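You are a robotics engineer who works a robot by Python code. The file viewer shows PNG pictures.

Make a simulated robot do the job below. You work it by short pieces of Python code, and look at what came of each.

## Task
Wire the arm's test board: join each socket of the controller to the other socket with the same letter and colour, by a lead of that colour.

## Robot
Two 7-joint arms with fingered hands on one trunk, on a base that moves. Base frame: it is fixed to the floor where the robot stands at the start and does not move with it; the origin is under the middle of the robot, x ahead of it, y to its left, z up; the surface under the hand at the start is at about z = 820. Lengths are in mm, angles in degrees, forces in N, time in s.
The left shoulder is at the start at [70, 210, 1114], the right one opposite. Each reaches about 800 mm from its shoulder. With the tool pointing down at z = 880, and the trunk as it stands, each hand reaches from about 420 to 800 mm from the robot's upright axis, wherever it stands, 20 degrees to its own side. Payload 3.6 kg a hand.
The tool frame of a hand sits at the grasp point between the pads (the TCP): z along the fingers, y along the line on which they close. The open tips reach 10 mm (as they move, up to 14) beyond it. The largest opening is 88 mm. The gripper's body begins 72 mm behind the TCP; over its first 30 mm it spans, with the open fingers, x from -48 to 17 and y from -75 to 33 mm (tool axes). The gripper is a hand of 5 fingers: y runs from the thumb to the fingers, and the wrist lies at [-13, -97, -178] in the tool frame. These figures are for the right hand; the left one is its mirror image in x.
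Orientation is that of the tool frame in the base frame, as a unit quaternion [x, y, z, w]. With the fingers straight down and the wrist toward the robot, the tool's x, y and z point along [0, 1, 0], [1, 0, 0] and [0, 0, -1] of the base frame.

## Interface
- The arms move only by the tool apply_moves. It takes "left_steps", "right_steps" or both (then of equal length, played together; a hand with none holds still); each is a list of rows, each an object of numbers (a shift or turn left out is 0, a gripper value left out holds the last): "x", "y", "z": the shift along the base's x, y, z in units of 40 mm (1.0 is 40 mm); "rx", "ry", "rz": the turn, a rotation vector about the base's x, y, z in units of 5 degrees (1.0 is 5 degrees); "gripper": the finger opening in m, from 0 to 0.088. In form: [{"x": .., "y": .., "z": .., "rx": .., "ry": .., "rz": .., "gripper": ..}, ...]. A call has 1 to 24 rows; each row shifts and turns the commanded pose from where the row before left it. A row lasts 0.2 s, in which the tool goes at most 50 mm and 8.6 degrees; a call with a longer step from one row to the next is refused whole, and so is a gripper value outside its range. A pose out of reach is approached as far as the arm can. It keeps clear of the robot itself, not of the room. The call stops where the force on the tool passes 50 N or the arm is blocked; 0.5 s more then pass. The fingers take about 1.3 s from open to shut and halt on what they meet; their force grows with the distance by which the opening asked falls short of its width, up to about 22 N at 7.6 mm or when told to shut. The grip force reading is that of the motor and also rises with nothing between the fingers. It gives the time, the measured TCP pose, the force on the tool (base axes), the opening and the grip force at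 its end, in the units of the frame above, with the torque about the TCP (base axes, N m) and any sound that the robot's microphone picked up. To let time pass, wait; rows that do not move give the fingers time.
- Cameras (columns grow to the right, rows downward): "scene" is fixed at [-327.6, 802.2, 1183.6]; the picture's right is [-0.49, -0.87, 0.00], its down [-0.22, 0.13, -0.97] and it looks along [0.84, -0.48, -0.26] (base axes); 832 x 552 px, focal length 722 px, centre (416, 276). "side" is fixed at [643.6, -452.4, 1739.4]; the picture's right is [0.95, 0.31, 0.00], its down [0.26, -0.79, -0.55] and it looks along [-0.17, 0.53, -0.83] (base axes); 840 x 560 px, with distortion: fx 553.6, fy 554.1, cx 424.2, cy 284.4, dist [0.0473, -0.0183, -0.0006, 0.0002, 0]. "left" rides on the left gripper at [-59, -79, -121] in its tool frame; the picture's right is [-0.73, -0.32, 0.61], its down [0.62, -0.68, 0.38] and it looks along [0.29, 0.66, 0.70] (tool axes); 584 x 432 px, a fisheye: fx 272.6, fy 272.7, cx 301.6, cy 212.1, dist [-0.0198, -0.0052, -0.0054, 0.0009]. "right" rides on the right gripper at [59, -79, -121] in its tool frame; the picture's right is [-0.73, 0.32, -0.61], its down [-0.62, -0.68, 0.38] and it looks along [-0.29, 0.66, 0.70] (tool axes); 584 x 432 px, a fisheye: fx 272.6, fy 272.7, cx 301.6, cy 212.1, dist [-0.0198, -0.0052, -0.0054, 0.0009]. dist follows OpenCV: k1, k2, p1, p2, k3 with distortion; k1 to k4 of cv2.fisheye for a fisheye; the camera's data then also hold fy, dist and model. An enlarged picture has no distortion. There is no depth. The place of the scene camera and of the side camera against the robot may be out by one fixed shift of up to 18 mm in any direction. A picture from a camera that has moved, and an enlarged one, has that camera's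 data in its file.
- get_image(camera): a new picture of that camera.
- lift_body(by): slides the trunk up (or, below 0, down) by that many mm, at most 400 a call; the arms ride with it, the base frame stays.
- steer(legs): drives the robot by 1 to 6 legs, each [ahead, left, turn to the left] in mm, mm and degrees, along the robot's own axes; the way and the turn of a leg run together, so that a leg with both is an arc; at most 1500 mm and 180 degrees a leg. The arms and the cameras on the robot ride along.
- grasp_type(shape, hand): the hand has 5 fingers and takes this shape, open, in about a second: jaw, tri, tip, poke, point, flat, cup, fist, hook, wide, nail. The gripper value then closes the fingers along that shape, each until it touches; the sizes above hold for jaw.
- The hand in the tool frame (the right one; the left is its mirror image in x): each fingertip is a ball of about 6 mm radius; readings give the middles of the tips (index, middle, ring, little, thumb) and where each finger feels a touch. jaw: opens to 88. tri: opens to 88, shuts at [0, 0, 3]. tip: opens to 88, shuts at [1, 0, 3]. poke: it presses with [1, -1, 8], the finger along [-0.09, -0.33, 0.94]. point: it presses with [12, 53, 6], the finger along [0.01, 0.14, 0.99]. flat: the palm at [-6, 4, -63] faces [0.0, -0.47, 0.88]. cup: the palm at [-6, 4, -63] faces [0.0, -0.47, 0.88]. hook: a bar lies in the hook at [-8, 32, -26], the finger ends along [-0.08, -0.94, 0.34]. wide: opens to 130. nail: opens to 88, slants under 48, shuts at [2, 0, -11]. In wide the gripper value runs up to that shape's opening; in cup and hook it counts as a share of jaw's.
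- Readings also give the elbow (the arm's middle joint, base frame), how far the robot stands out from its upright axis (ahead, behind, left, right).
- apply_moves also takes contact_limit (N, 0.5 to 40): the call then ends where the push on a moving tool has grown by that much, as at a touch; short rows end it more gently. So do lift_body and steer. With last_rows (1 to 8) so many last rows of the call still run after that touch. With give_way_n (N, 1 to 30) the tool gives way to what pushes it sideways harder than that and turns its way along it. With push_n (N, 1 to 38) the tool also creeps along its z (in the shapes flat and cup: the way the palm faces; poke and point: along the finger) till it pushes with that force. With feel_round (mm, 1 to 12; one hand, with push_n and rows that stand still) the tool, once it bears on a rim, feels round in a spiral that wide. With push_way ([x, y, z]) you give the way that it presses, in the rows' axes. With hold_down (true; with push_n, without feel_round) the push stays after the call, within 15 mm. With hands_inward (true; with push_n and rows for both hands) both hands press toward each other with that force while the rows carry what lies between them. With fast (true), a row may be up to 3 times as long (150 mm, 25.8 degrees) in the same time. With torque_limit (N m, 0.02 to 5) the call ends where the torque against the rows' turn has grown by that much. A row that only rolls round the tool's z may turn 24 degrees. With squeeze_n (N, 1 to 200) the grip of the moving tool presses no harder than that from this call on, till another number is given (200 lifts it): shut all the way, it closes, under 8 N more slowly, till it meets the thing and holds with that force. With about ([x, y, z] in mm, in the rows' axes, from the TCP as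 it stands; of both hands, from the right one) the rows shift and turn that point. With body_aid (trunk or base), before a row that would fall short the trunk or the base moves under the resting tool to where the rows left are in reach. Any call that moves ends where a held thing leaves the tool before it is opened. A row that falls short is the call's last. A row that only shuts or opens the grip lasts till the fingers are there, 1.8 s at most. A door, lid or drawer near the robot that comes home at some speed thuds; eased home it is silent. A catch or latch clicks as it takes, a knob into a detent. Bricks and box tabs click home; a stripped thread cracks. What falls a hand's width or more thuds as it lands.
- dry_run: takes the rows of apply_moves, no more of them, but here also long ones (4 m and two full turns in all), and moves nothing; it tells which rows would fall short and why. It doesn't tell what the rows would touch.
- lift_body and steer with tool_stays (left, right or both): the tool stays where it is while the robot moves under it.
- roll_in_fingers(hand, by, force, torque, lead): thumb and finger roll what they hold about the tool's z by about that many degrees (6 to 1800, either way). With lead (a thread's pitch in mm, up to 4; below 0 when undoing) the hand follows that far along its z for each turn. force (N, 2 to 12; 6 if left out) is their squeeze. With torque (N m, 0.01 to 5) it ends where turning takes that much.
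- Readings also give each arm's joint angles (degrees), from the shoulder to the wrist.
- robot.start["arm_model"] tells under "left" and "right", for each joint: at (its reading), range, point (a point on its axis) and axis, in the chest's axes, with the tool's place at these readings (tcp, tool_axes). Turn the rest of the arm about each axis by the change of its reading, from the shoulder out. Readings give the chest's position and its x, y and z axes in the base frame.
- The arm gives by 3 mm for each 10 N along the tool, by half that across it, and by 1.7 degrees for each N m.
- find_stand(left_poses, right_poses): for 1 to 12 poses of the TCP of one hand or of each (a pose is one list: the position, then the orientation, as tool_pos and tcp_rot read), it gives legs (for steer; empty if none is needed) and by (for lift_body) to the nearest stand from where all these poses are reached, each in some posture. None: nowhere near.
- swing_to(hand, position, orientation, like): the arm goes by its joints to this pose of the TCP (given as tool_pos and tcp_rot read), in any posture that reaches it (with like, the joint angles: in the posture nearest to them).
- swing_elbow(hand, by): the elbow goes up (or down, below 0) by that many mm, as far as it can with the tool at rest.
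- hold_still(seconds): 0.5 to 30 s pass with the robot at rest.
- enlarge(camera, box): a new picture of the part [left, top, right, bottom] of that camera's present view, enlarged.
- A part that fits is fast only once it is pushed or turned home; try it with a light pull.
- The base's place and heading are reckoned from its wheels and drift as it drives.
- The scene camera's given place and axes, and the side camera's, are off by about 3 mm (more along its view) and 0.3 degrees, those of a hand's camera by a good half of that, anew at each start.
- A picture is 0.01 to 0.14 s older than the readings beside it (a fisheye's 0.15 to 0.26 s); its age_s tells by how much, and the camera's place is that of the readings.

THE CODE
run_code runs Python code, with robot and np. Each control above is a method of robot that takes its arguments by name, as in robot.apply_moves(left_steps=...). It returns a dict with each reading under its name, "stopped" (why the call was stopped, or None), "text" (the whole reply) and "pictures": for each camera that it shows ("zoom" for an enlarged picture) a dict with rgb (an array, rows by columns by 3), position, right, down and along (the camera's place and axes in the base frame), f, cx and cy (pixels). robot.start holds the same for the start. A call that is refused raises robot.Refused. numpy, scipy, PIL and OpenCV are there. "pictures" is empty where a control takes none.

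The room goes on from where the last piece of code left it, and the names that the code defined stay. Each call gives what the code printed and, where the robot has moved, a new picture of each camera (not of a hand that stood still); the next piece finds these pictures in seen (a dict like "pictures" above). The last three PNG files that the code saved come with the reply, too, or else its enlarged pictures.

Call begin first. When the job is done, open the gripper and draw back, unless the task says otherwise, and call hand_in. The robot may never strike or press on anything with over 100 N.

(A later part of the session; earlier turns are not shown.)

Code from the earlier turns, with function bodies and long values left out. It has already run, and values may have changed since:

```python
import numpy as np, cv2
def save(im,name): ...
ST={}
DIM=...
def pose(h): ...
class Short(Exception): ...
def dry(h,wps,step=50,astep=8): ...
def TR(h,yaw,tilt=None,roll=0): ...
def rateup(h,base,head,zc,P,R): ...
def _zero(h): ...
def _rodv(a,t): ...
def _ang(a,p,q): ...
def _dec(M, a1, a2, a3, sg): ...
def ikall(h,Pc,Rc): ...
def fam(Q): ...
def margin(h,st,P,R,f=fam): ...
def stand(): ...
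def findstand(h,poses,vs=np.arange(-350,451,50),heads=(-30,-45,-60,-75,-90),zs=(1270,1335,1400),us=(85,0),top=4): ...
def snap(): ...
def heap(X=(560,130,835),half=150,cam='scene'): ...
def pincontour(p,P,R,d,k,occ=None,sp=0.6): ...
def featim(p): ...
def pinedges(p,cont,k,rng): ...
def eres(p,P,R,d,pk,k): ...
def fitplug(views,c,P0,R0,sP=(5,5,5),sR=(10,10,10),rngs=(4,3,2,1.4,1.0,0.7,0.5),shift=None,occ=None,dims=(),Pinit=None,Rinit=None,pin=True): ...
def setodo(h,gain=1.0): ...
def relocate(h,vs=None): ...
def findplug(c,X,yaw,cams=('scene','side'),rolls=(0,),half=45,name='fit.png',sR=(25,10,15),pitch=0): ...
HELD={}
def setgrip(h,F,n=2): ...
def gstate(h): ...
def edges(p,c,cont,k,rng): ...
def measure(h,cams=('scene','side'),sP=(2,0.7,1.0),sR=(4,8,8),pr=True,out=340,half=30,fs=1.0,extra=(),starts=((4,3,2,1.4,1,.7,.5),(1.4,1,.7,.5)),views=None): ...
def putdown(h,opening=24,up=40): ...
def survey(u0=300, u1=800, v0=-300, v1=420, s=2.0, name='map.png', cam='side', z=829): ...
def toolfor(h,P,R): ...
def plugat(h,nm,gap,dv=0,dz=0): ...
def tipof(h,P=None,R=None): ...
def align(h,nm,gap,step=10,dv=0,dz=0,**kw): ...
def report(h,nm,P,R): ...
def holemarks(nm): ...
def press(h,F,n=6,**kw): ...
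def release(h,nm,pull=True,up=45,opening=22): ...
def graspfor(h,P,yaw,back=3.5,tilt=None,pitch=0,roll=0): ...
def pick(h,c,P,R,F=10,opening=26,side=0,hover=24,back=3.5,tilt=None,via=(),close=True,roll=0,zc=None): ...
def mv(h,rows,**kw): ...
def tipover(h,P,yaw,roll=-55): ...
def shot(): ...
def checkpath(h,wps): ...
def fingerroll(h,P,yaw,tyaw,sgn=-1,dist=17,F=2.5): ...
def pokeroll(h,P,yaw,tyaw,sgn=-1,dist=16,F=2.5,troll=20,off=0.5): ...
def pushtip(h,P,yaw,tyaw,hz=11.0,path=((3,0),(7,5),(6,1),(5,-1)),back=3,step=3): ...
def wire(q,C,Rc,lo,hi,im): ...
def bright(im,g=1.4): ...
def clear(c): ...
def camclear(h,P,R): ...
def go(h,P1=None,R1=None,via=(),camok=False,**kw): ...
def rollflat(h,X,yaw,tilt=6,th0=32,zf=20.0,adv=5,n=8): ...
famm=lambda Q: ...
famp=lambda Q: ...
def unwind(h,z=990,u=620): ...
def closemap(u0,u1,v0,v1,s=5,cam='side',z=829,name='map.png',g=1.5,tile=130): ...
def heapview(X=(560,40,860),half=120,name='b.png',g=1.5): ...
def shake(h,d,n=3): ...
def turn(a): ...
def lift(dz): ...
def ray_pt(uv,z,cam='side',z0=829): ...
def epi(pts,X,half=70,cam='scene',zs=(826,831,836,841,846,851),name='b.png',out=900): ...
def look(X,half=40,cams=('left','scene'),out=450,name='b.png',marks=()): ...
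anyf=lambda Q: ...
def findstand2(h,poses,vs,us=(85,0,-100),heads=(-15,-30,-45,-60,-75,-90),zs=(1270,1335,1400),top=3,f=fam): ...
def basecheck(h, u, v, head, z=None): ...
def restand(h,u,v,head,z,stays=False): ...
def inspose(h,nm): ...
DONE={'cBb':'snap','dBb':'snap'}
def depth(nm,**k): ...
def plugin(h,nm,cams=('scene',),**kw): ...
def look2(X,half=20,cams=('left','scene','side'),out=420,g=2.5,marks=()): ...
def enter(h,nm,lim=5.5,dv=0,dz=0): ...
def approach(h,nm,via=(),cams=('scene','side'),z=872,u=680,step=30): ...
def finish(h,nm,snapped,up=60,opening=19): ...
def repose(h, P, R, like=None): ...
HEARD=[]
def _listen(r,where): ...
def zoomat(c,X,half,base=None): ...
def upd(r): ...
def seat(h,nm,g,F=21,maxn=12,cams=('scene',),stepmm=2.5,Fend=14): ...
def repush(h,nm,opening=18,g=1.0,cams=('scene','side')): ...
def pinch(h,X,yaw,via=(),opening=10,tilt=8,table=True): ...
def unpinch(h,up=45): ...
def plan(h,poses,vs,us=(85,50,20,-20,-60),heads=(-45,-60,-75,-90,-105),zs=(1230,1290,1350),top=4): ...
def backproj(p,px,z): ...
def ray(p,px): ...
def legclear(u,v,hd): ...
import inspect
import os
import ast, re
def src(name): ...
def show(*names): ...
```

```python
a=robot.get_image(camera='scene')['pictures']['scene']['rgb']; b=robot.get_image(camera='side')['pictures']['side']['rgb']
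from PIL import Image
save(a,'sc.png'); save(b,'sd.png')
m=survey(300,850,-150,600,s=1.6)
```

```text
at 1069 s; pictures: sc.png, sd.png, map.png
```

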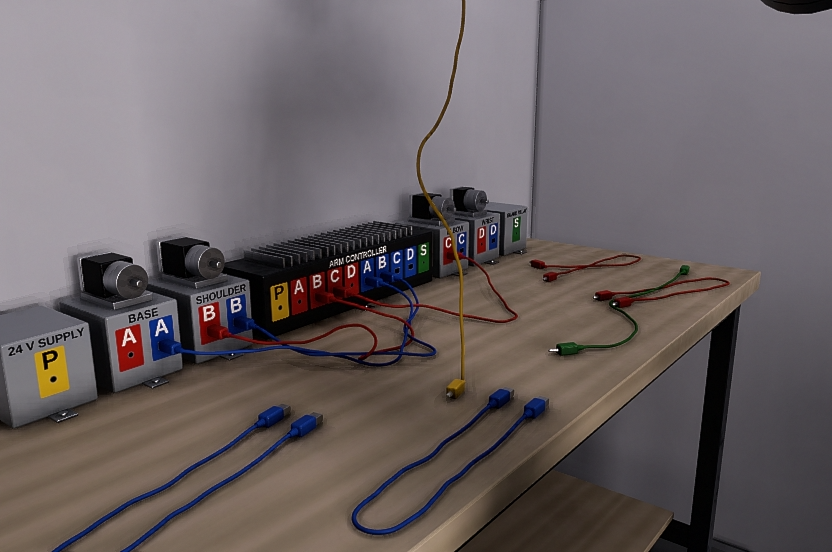

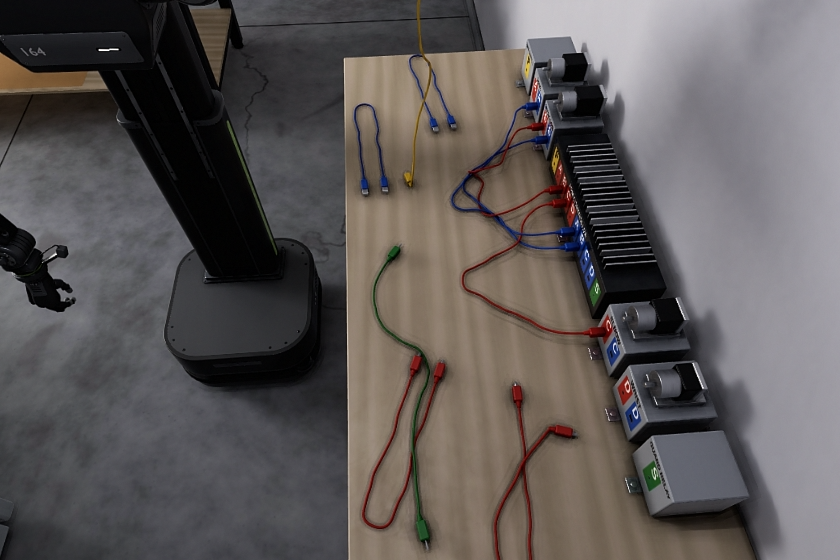

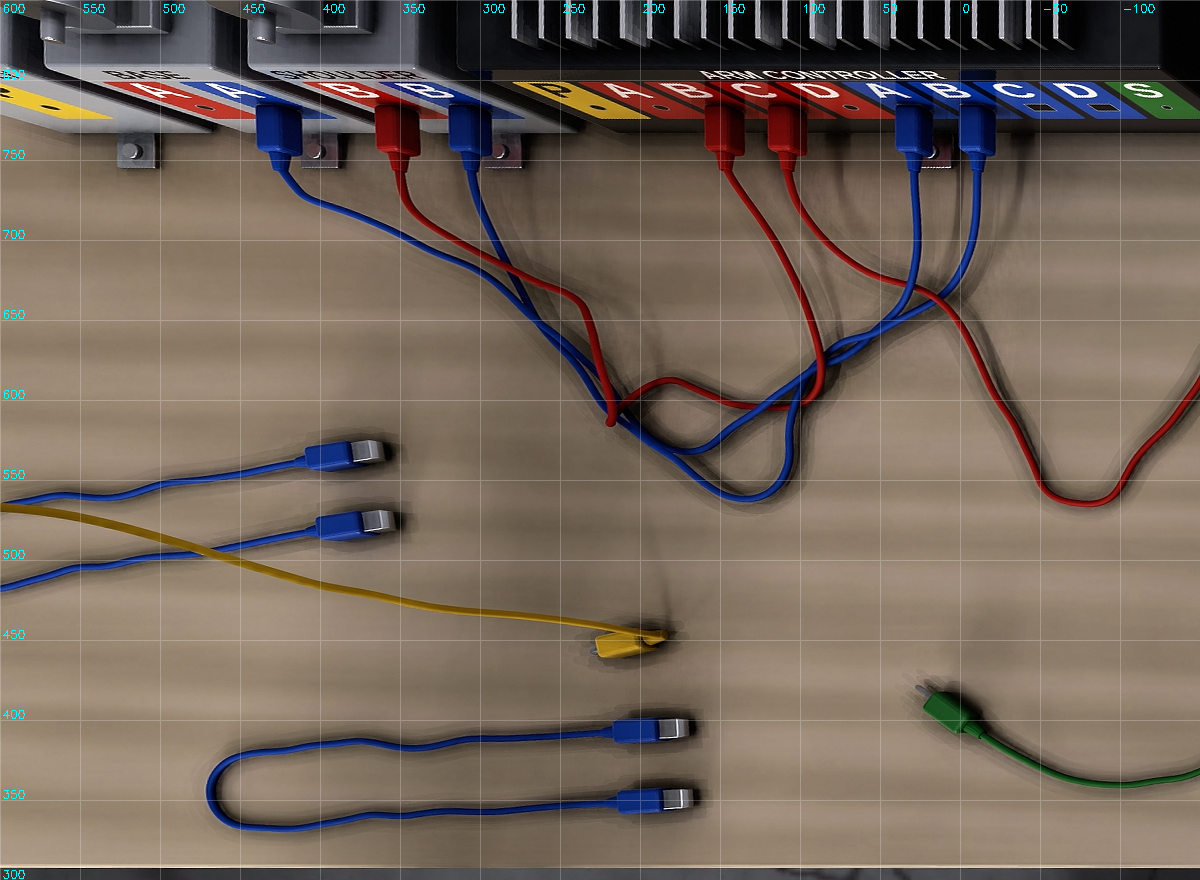

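```python
h='left'
show('plan','margin','inspose','basecheck','_drive','checkpath','swing')
print(plan(h,[inspose(h,'dP'),(np.array([670,520,900.]),TR(h,0))],vs=(450,550,650,750)))
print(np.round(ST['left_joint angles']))
```

```text
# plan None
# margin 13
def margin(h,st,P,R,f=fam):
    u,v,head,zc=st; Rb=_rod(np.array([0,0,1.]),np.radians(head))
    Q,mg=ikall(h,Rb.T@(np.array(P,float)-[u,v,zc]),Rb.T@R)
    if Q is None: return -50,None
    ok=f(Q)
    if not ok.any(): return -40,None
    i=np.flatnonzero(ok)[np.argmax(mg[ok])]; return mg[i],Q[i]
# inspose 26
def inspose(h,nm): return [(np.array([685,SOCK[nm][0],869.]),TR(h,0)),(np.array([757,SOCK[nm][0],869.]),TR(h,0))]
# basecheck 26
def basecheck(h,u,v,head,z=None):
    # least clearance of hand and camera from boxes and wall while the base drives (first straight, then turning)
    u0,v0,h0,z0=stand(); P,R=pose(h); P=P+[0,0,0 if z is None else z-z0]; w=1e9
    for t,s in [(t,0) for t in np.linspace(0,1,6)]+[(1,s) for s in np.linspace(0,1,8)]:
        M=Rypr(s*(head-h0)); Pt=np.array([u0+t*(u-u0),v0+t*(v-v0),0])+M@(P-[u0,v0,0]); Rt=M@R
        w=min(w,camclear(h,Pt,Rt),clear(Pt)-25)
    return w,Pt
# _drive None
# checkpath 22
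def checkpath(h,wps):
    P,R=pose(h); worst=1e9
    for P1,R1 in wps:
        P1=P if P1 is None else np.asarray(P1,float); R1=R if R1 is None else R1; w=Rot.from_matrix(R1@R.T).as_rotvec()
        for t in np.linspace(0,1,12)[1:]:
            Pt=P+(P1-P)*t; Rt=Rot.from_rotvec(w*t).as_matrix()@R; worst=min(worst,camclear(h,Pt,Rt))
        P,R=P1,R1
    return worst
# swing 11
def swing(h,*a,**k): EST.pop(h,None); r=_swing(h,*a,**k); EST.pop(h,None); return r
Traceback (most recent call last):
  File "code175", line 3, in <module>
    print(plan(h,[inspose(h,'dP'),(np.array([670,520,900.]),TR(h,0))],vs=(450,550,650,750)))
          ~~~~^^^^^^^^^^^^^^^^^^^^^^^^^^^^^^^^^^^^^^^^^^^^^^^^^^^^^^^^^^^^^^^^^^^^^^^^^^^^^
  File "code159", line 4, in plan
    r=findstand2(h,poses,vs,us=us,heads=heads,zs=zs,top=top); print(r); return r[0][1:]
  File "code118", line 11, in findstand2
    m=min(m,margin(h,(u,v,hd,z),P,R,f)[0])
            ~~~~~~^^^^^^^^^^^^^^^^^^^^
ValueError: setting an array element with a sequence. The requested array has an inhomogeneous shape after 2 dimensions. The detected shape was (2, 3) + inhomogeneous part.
at 1069 s; pictures: none, as the robot has not moved
```

```python
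print(plan(h,inspose(h,'dP')+[(np.array([660,520,920.]),TR(h,0))],vs=(400,480,560,640)))
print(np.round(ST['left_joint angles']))
show('fam')
for st in [(50,480,-85,1260),(60,480,-90,1290),(80,440,-75,1280),(60,400,-75,1290)]:
    print(st,[ (round(m), None if q is None else np.round(q).astype(int).tolist()) for m,q in [margin(h,st,P,R) for P,R in inspose(h,'dP')]])
```

```text
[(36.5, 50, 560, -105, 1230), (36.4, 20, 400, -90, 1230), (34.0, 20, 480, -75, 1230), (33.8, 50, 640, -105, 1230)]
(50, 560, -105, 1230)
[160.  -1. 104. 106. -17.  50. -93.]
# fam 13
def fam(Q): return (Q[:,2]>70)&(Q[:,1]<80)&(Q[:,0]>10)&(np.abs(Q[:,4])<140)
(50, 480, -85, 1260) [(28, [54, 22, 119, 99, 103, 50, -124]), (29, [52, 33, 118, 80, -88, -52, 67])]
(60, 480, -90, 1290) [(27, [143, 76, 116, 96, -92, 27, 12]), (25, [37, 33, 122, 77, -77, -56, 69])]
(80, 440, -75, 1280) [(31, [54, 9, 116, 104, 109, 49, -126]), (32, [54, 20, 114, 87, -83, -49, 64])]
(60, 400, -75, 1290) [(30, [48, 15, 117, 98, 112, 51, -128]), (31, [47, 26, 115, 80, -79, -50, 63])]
at 1069 s; pictures: none, as the robot has not moved
```

```python
restand(h,-10,400,-90,1290)
print(np.round(ST['left_joint angles']))
m=closemap(330,640,100,450,s=2.5)
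```

```text
drive None [-10.6 400.6 -90.2]
stand [ -11.  401.  -90. 1289.] hand [ 597.  218. 1339.]
[160.  -1. 104. 106. -17.  50. -93.]
at 1071 s; pictures: scene, right, left, side, map.png
```

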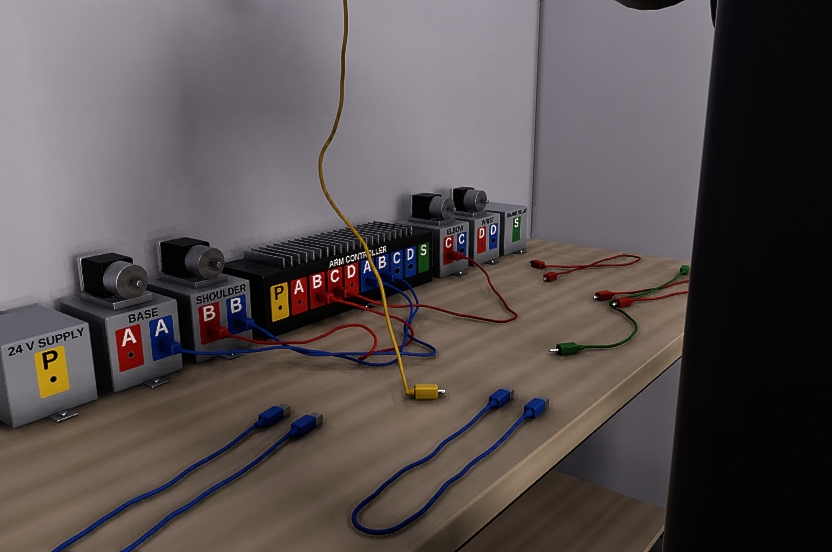

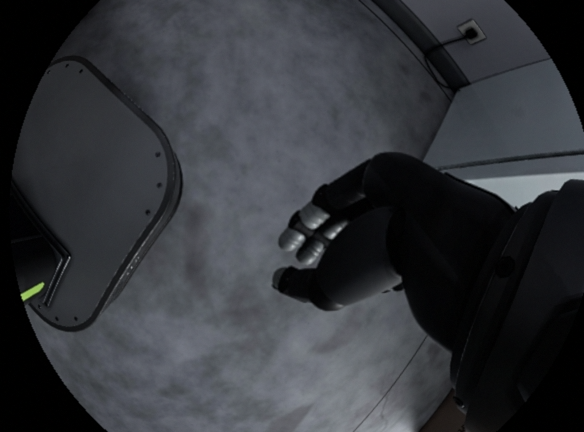

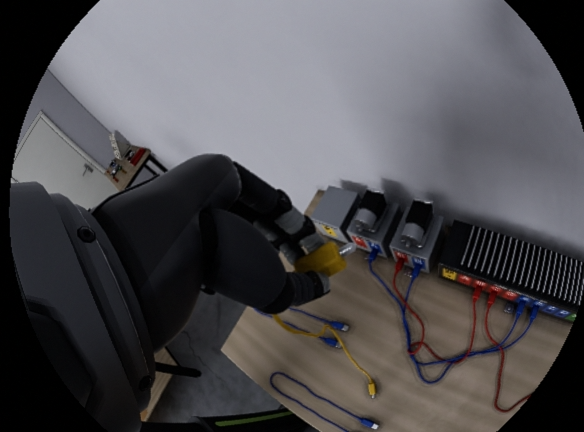

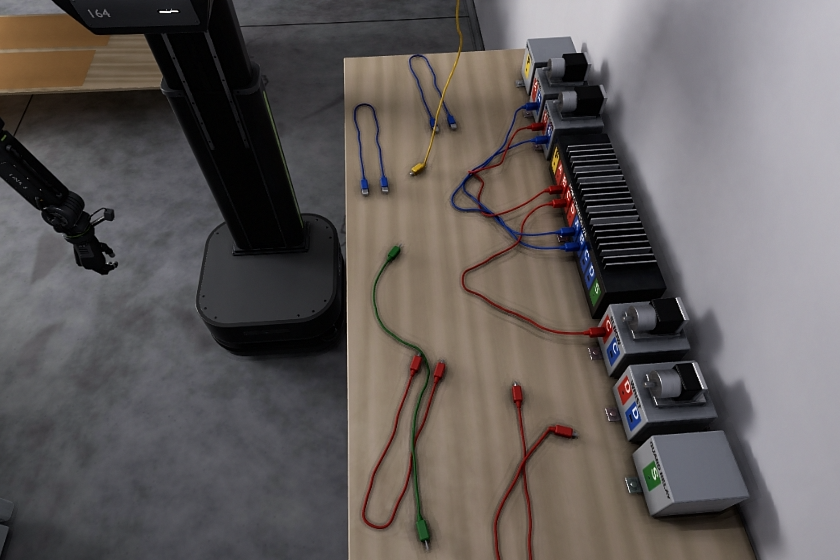

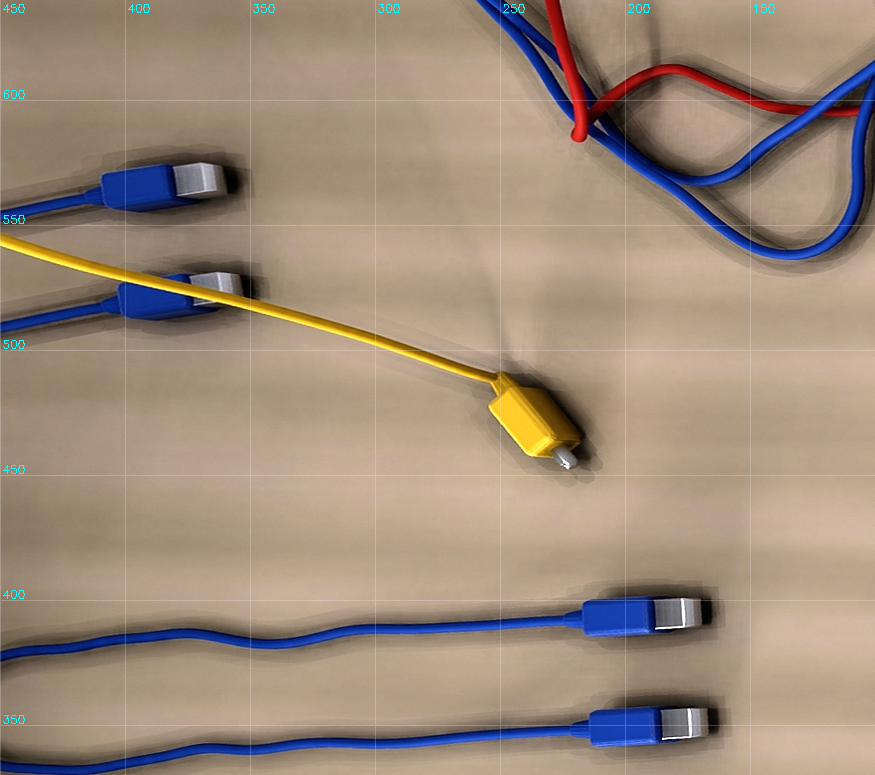

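```python
P,R=pose(h)
go(h,[500,360,1325],R,step=25,q=True)
print(np.round(ST['left_joint angles']))
m=closemap(330,640,100,450,s=2.5)
```

```text
[ 169.  -18.   86.  133.  -23.   37. -107.]
at 1074 s; pictures: scene, left, side, map.png
```

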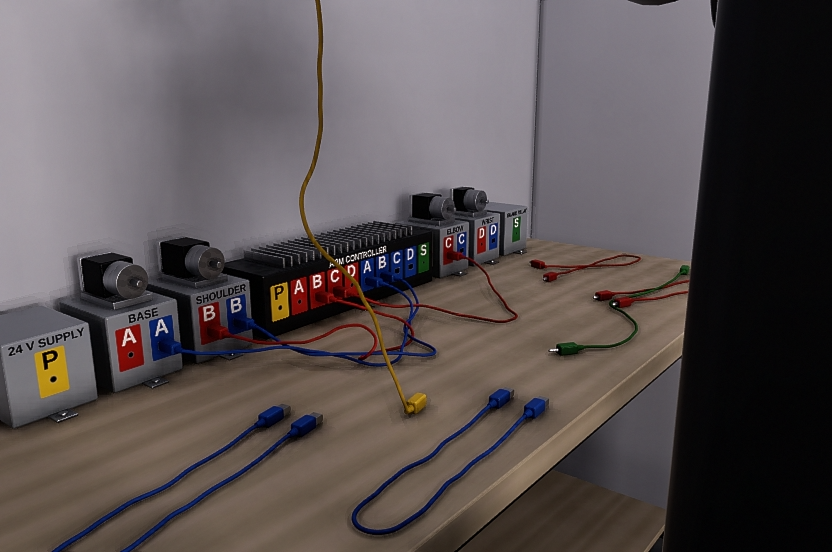

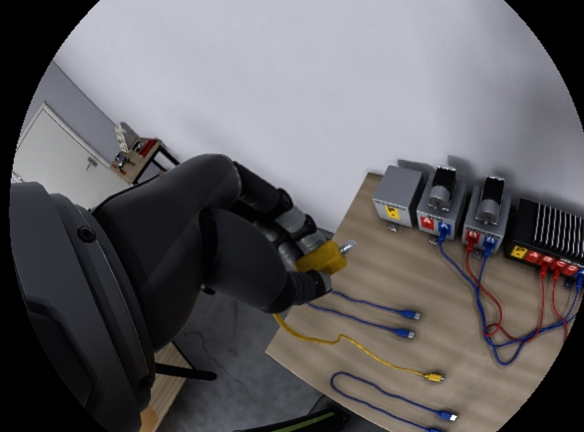

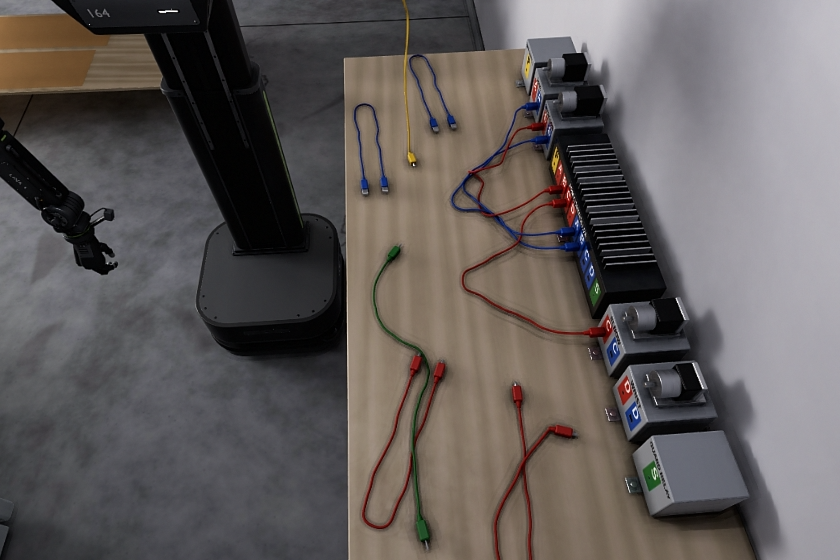

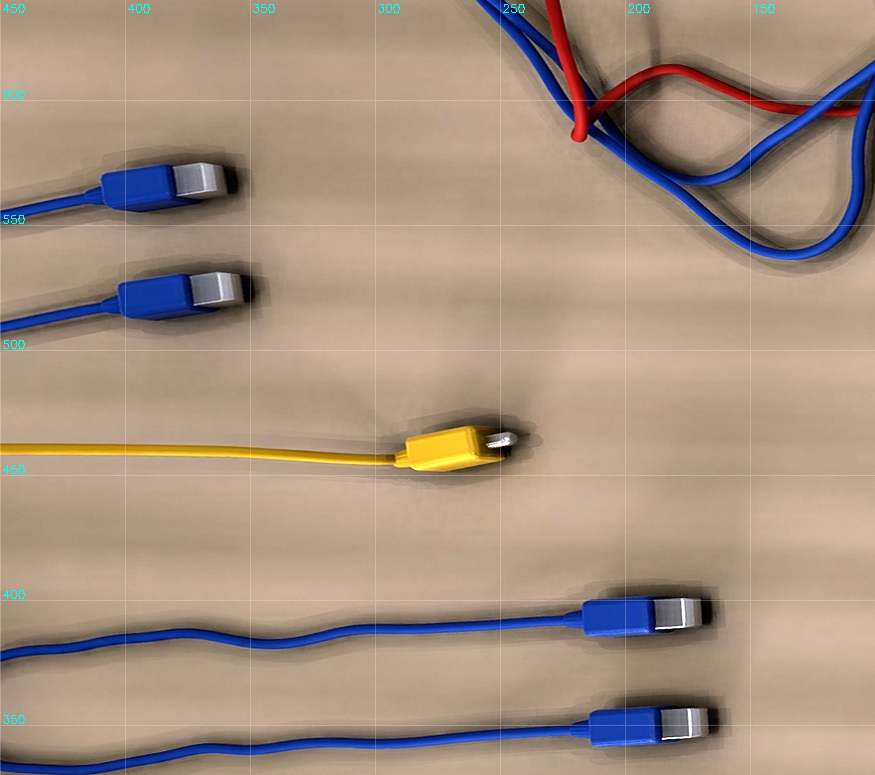

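```python
P,R=pose(h)
go(h,[660,380,1100],TR(h,-20),via=[([530,335,1260],R),([600,335,1180],TR(h,-28))],step=22,q=True)
print(np.round(ST['left_joint angles']))
m=closemap(380,760,150,600,s=2)
```

```text
[ 141.   36.   95.  113.    6.   10. -100.]
at 1078 s; pictures: scene, left, side, map.png
```

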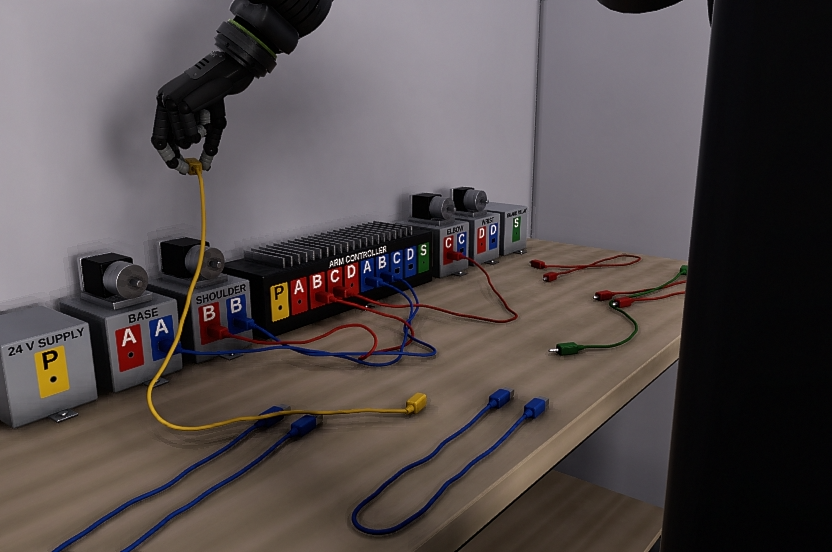

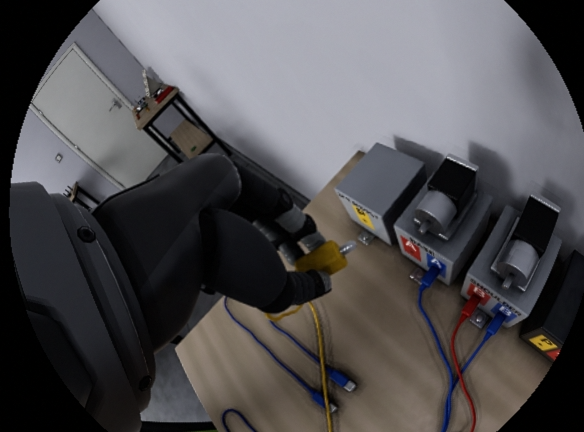

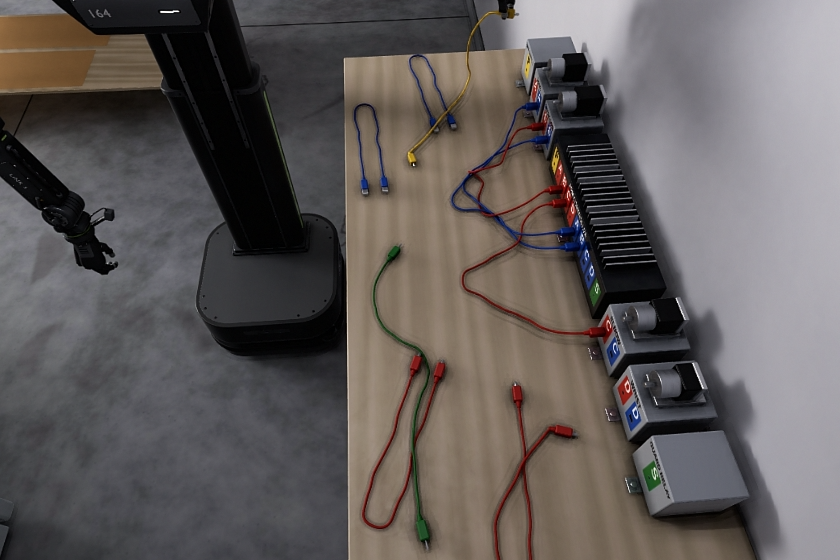

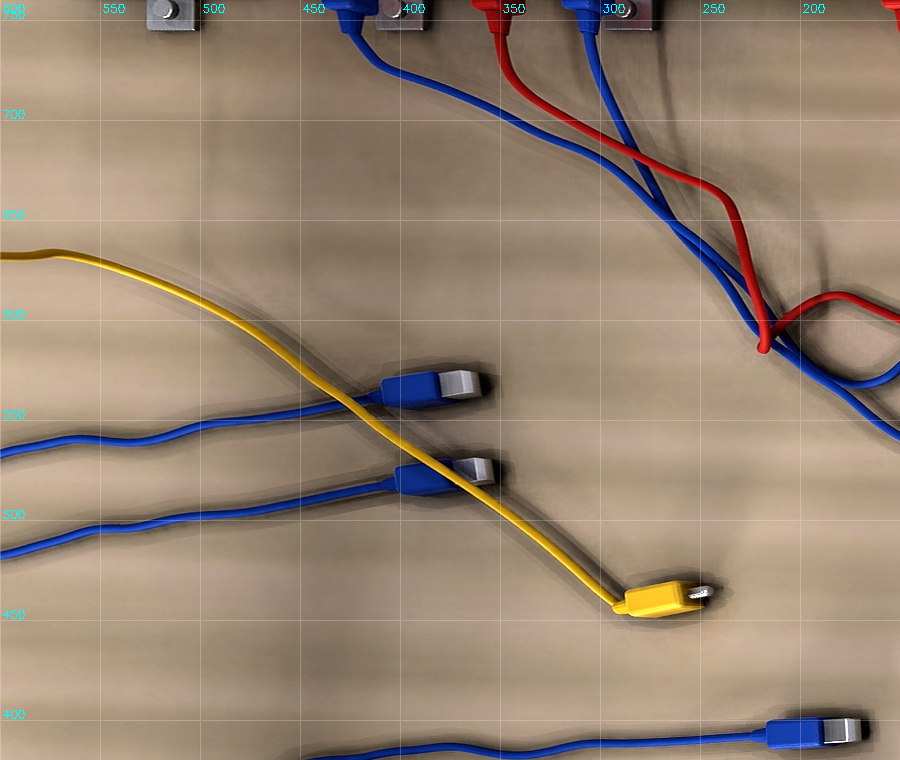

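```python
go(h,[660,470,1040],TR(h,-8),step=22,q=True)
restand(h,30,470,-88,1240)
print(np.round(ST['left_joint angles']))
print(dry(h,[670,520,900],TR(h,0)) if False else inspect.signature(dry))
```

```text
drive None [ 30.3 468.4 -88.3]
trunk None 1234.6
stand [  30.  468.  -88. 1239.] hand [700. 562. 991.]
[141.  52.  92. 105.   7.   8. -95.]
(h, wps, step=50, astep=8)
at 1083 s; pictures: scene, right, left, side
```

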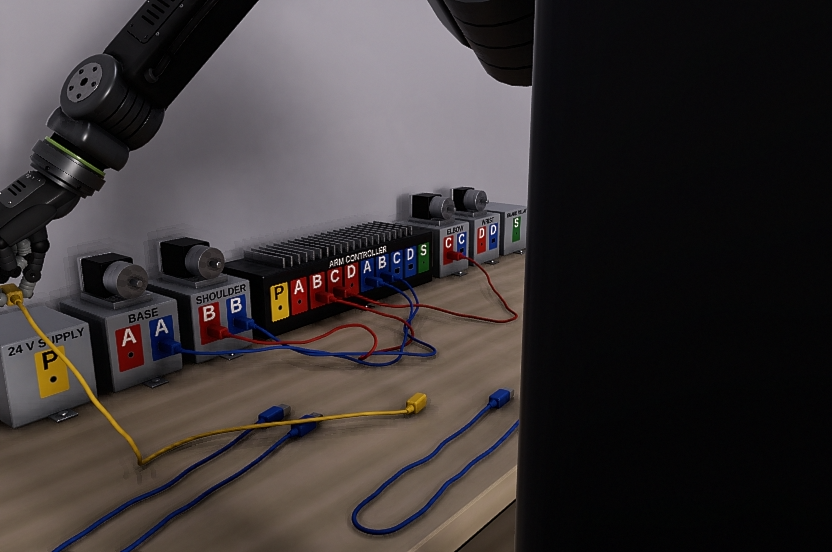

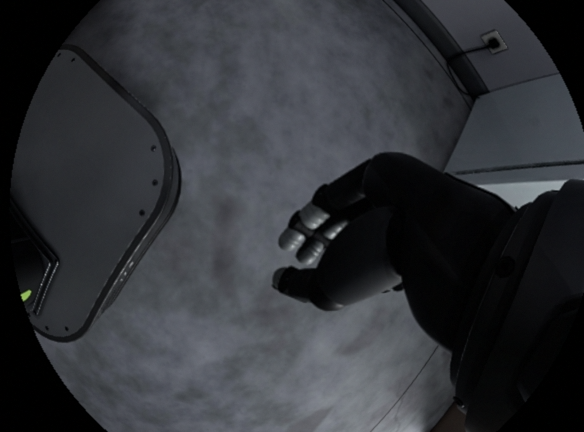

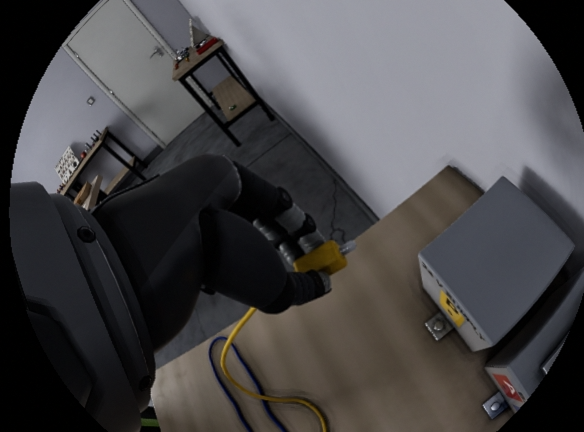

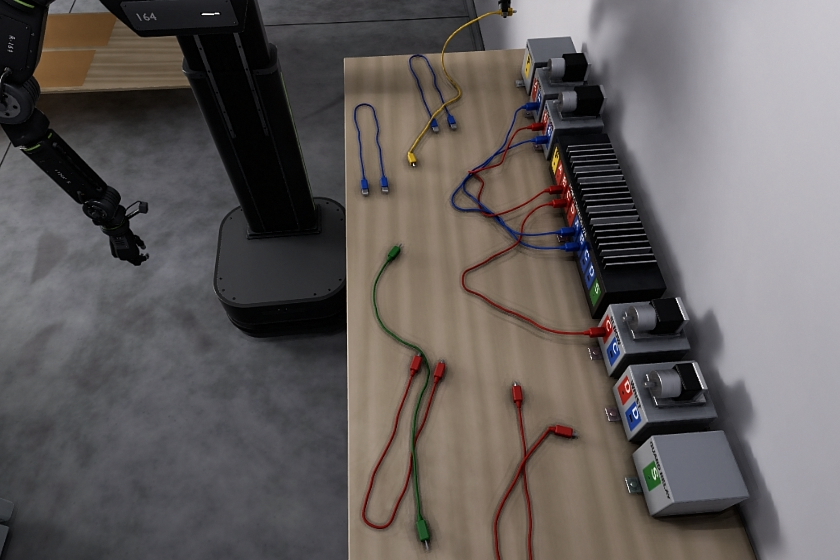

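```python
go(h,[665,530,925],TR(h,0),via=[([670,545,980],TR(h,-2))],step=18,q=True)
print(np.round(ST['left_joint angles']))
relocate(h)
approach(h,'dP',step=12)
```

```text
[122.  53. 111. 108.  12.   6. -83.]
locate [ 5.55  0.    1.92  0.09 -0.01 -0.26] {'n': 24, 'tot': 112, 'med': 0.036, 'labs': ['dAr', 'dP'], 'sd': array([1.07, 8.  , 1.94, 0.23, 0.24, 0.11])}
RELOCATE FAILED
locate [ 4.33 13.45  0.46 -0.01 -0.03 -0.12] {'n': 69, 'tot': 95, 'med': 0.023, 'labs': ['dAr', 'dP'], 'sd': array([0.24, 0.29, 0.48, 0.16, 0.12, 0.08])}
held [689.8 532.5 865.2] [-4.8  4.8 -3.3] | in hand [ 5.1 -1.  -7. ] [-4.7  4.7 -3.3] [(0, 71, 15, 104), (1, 35, 4, 89), (2, 83, 35, 138)] sd [0.1 0.4 0.6 1.6 0.4 0.5] [ 0.4 -1.1 -0.9 -0.8]
locate [ 1.09 -1.22 -0.42  0.    0.03  0.01] {'n': 9, 'tot': 64, 'med': 0.038, 'labs': ['dP'], 'sd': array([0.32, 2.02, 2.86, 0.25, 0.24, 0.25])}
held [713.3 520.3 863.7] [ 0.9 -0.1 -4.2] | in hand [ 5.2 -1.1 -7.2] [-3.8  4.6 -4.3] [(0, 66, 21, 104), (1, 46, 2, 81), (2, 84, 32, 135)] sd [0.1 0.3 0.5 1.5 0.3 0.4] [ 0.7 -0.8 -1.4 -0.9]
   tip - socket [-32.     0.36  -0.35] ypr [ 0.9 -0.1 -4.2]
q [102  58 127  86  14  25 -76] F [ 0.2 -1.1  0.1]
at 1087 s; pictures: scene, left, side, appr.png
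```

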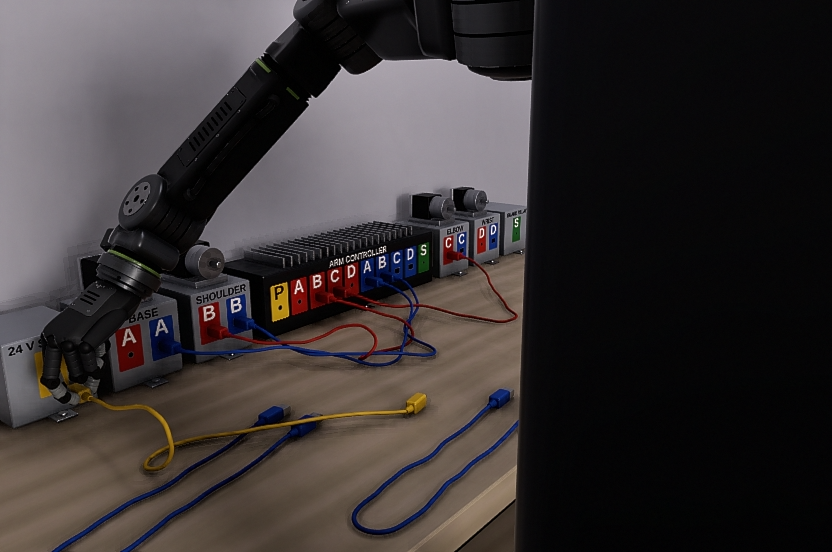

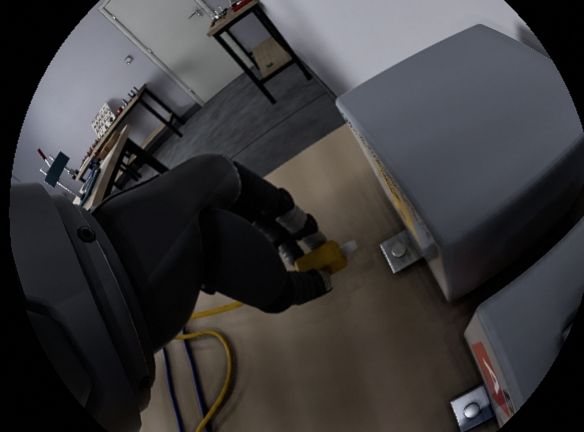

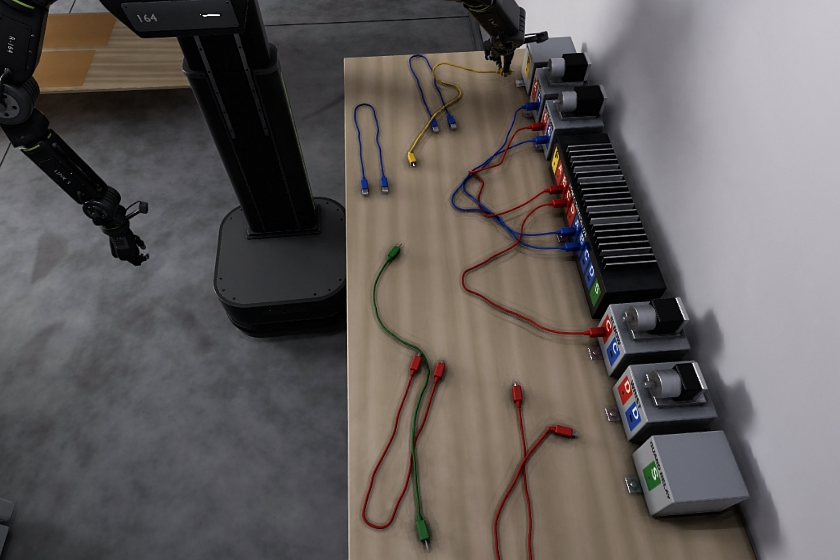

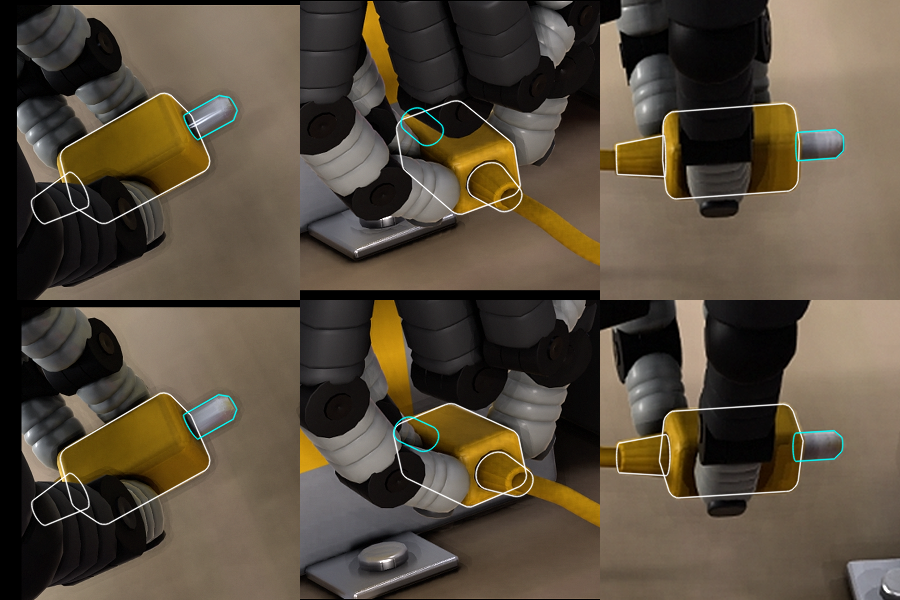

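```python
print(plugin(h,'dP',cams=('scene','side'))); print(HEARD[-3:])
```

```text
tip - socket [-3.63 -0.48  0.24] ypr [-0.7 -0.8 -4.9]
   tip - socket [-4.68  0.58  0.56] ypr [ 0.1  0.9 -4.7]
STOPPED: stopped in row 12 (left hand): touch
moved [4.9 0.7 1.2] F [-1.8  0.1 -0.2]
dP gap 5.94 off [ 0.3 -0.4] [-1.3  2.5 -4.9] [(0, 36, 0, 80)]  
dP gap 5.02 off [ 0.5 -0.3] [-1.   1.1 -3.8] [(0, 14, 0, 80), (1, 39, 0, 102)]
   F [-7.1 -0.5 -0.7] tcp u 743.1
dP gap 5.17 off [ 0. -0.] [ 0.2  0.4 -1.9] [(0, 8, 0, 79), (1, 38, 0, 102)]
   F [-10.2   0.3  -0.2] tcp u 744.5
dP gap 4.68 off [0.2 0.2] [-0.1  0.  -1.4] [(0, 9, 0, 77), (1, 37, 0, 101)]
   F [-13.8   1.1  -1.1] tcp u 746.2
dP gap 4.37 off [0.4 0.5] [-0.7 -0.8 -1.7] [(0, 8, 0, 78), (1, 35, 0, 102)]
   F [-15.1  -0.3  -0.5] tcp u 747.0
  >> heard: snap
dP gap 0.6 off [0.7 0.1] [-3.   0.8 -5. ] [(0, 23, 0, 82), (1, 35, 0, 102)]
   F [-14.9  -1.1  -0.1] tcp u 748.2
dP gap 0.71 off [ 0.  -0.4] [ 0.4  2.  -4.4] [(0, 25, 0, 79), (1, 64, 0, 102)]
(np.float64(0.6019006211321312), True)
[(911.5, 'move', 'heard: snap'), (978.6, 'move', 'heard: snap'), (1100.4, 'move', 'heard: snap')]
at 1108 s; pictures: scene, left, side, held.png, seat.png, done.png
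```

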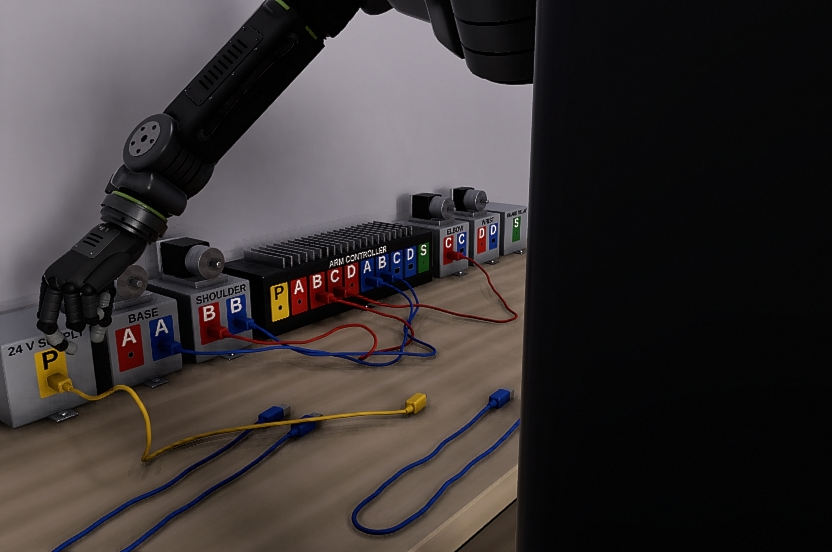

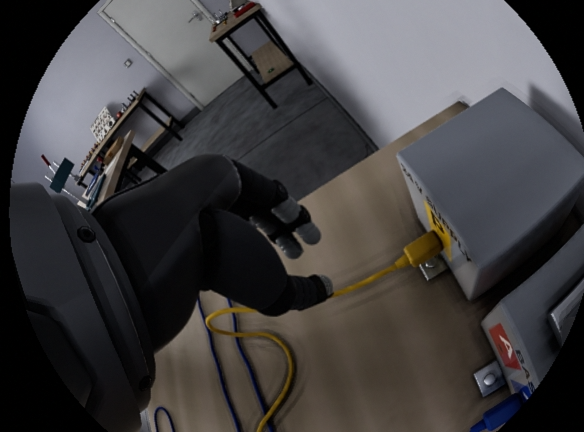

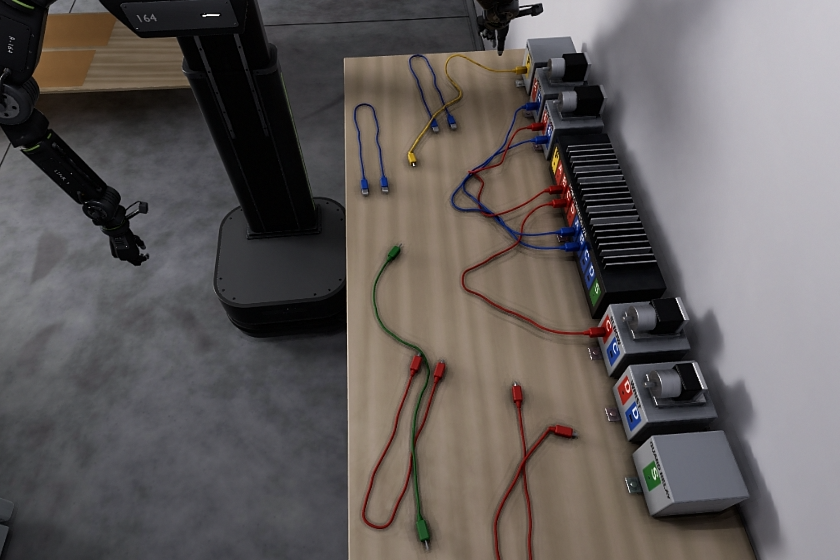

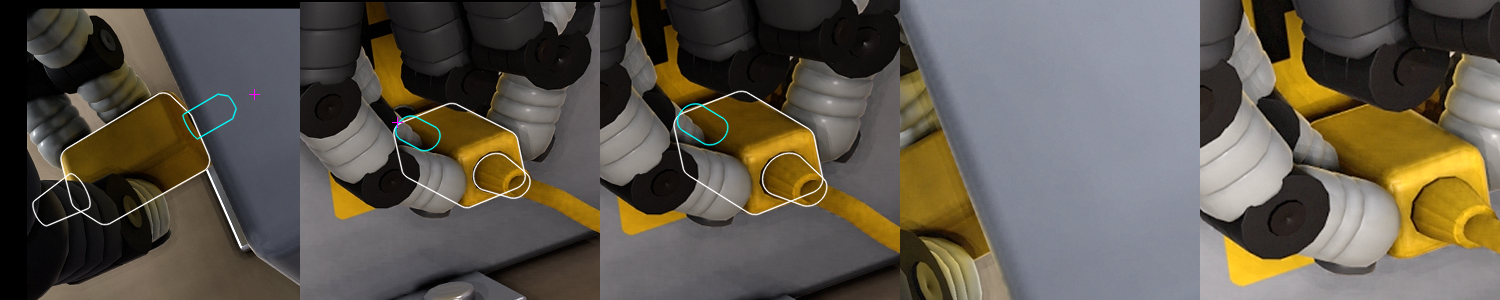

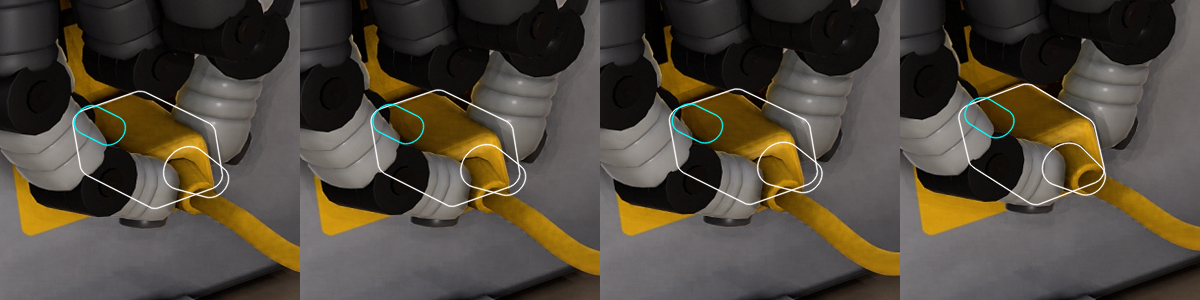

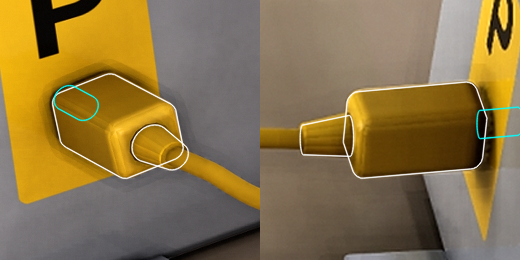

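```python
print(DIM, DONE)
go(h,[620,480,1030],TR(h,0),via=[([670,515,1000],TR(h,0))],q=True)
restand(h,40,60,-90,1240)
restand(h,55,-345,-90,1232)
print(np.round(ST['left_joint angles']))
```

```text
{'b': {'L': 27.4, 'W': 14.6, 'H': 13.2, 'r': 2.5, 'Lp': 13, 'pw': 11.5, 'ph': 8.7}, 'r': {'L': 27.4, 'W': 14.6, 'H': 13.2, 'r': 2.5, 'Lp': 9.5, 'pr': 2.75}, 'y': {'L': 27.4, 'W': 14.6, 'H': 13.2, 'r': 2.5, 'Lp': 9.5, 'pr': 2.75}, 'g': {'L': 27.4, 'W': 14.6, 'H': 13.2, 'r': 2.5, 'Lp': 13.9, 'pr': 1.75}} {'cBb': 'snap', 'dBb': 'snap', 'cCr': 'snap', 'dCr': 'snap', 'cAb': 'snap', 'dAb': 'snap', 'dBr': 'snap', 'cBr': 'snap', 'dP': 'snap'}
drive None [ 42.6  70.4 -90.2]
stand [  43.   70.  -90. 1238.] hand [ 629.   47. 1031.]
drive None [  59.8 -336.7  -89.3]
stand [  60. -337.  -89. 1239.] hand [ 644. -353. 1031.]
[131.  28. 102. 125.  15.  15. -88.]
at 1115 s; pictures: scene, right, left, side
```

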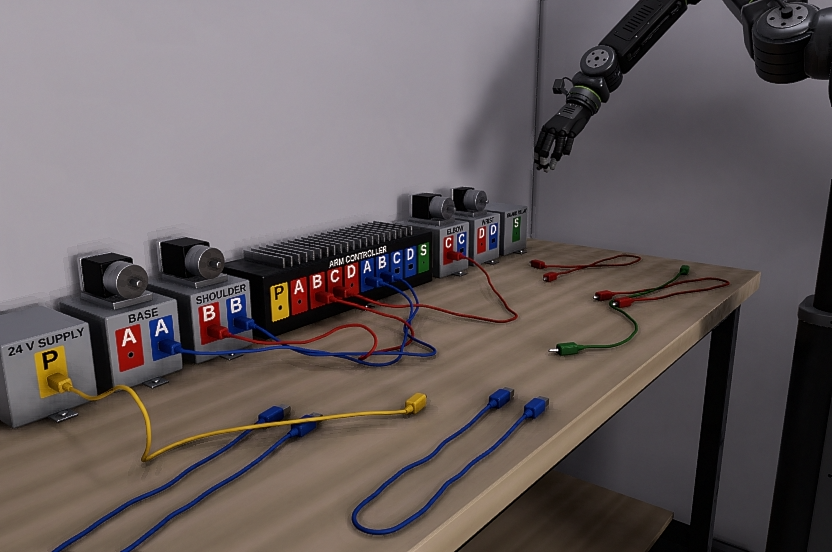

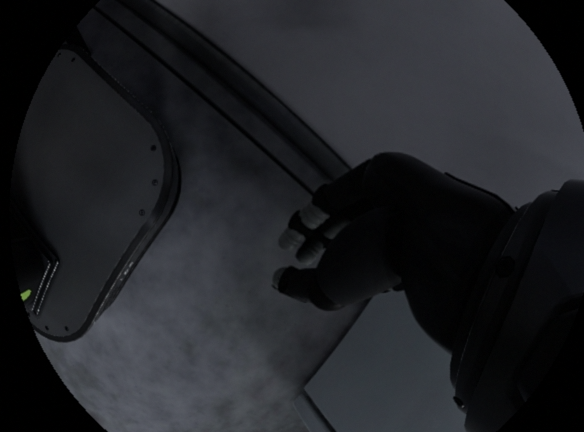

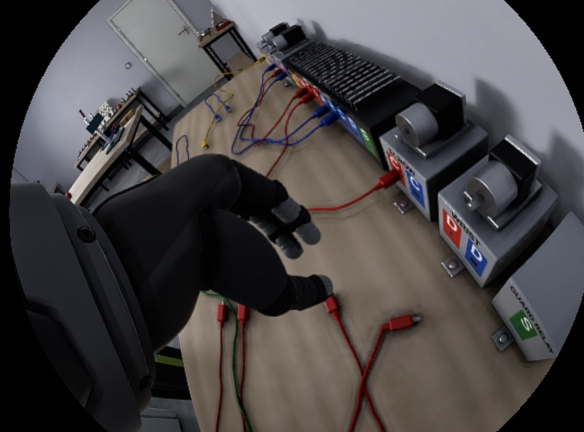

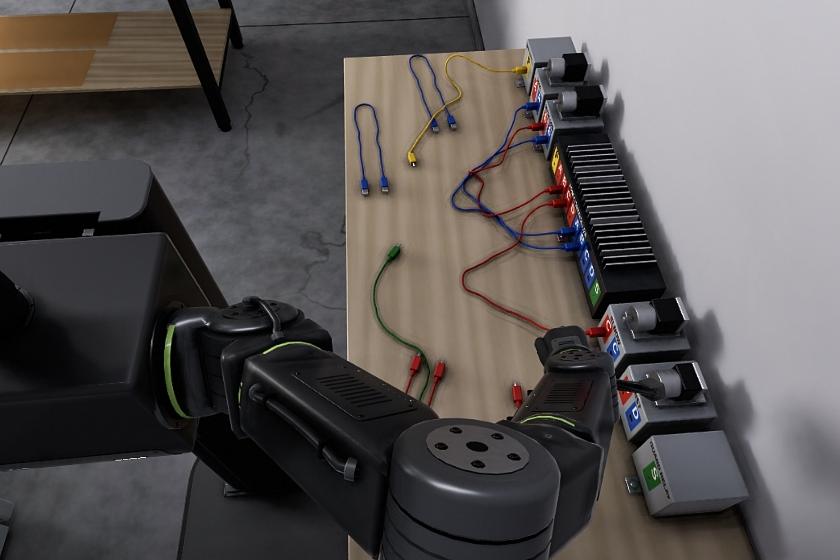

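```python
go(h,[670,-300,920],TR(h,0),q=True)
relocate(h)
print(np.round(stand()),np.round(ST['left_joint angles']))
Pb,Rb,inf=findplug('r',[658,-400],10,rolls=(0,90),cams=('scene','left'))
```

```text
locate [ -0.49 -14.57  -1.6   -0.08   0.32  -0.01] {'n': 143, 'tot': 227, 'med': 0.03, 'labs': ['cS', 'dCb', 'dCr', 'dDb', 'dDr'], 'sd': array([0.1 , 0.12, 0.21, 0.1 , 0.08, 0.04])}
[  60. -352.  -89. 1238.] [120.  51. 114. 112.  16.   4. -84.]
plug [ 664.8 -389.2  829.2] [-18.4   0.2  -5.2] [(0, 58, 16, 103), (1, 112, 29, 138)] [ 0.3 -0.3  0.1  0. ]
at 1117 s; pictures: scene, left, side, fit.png
```

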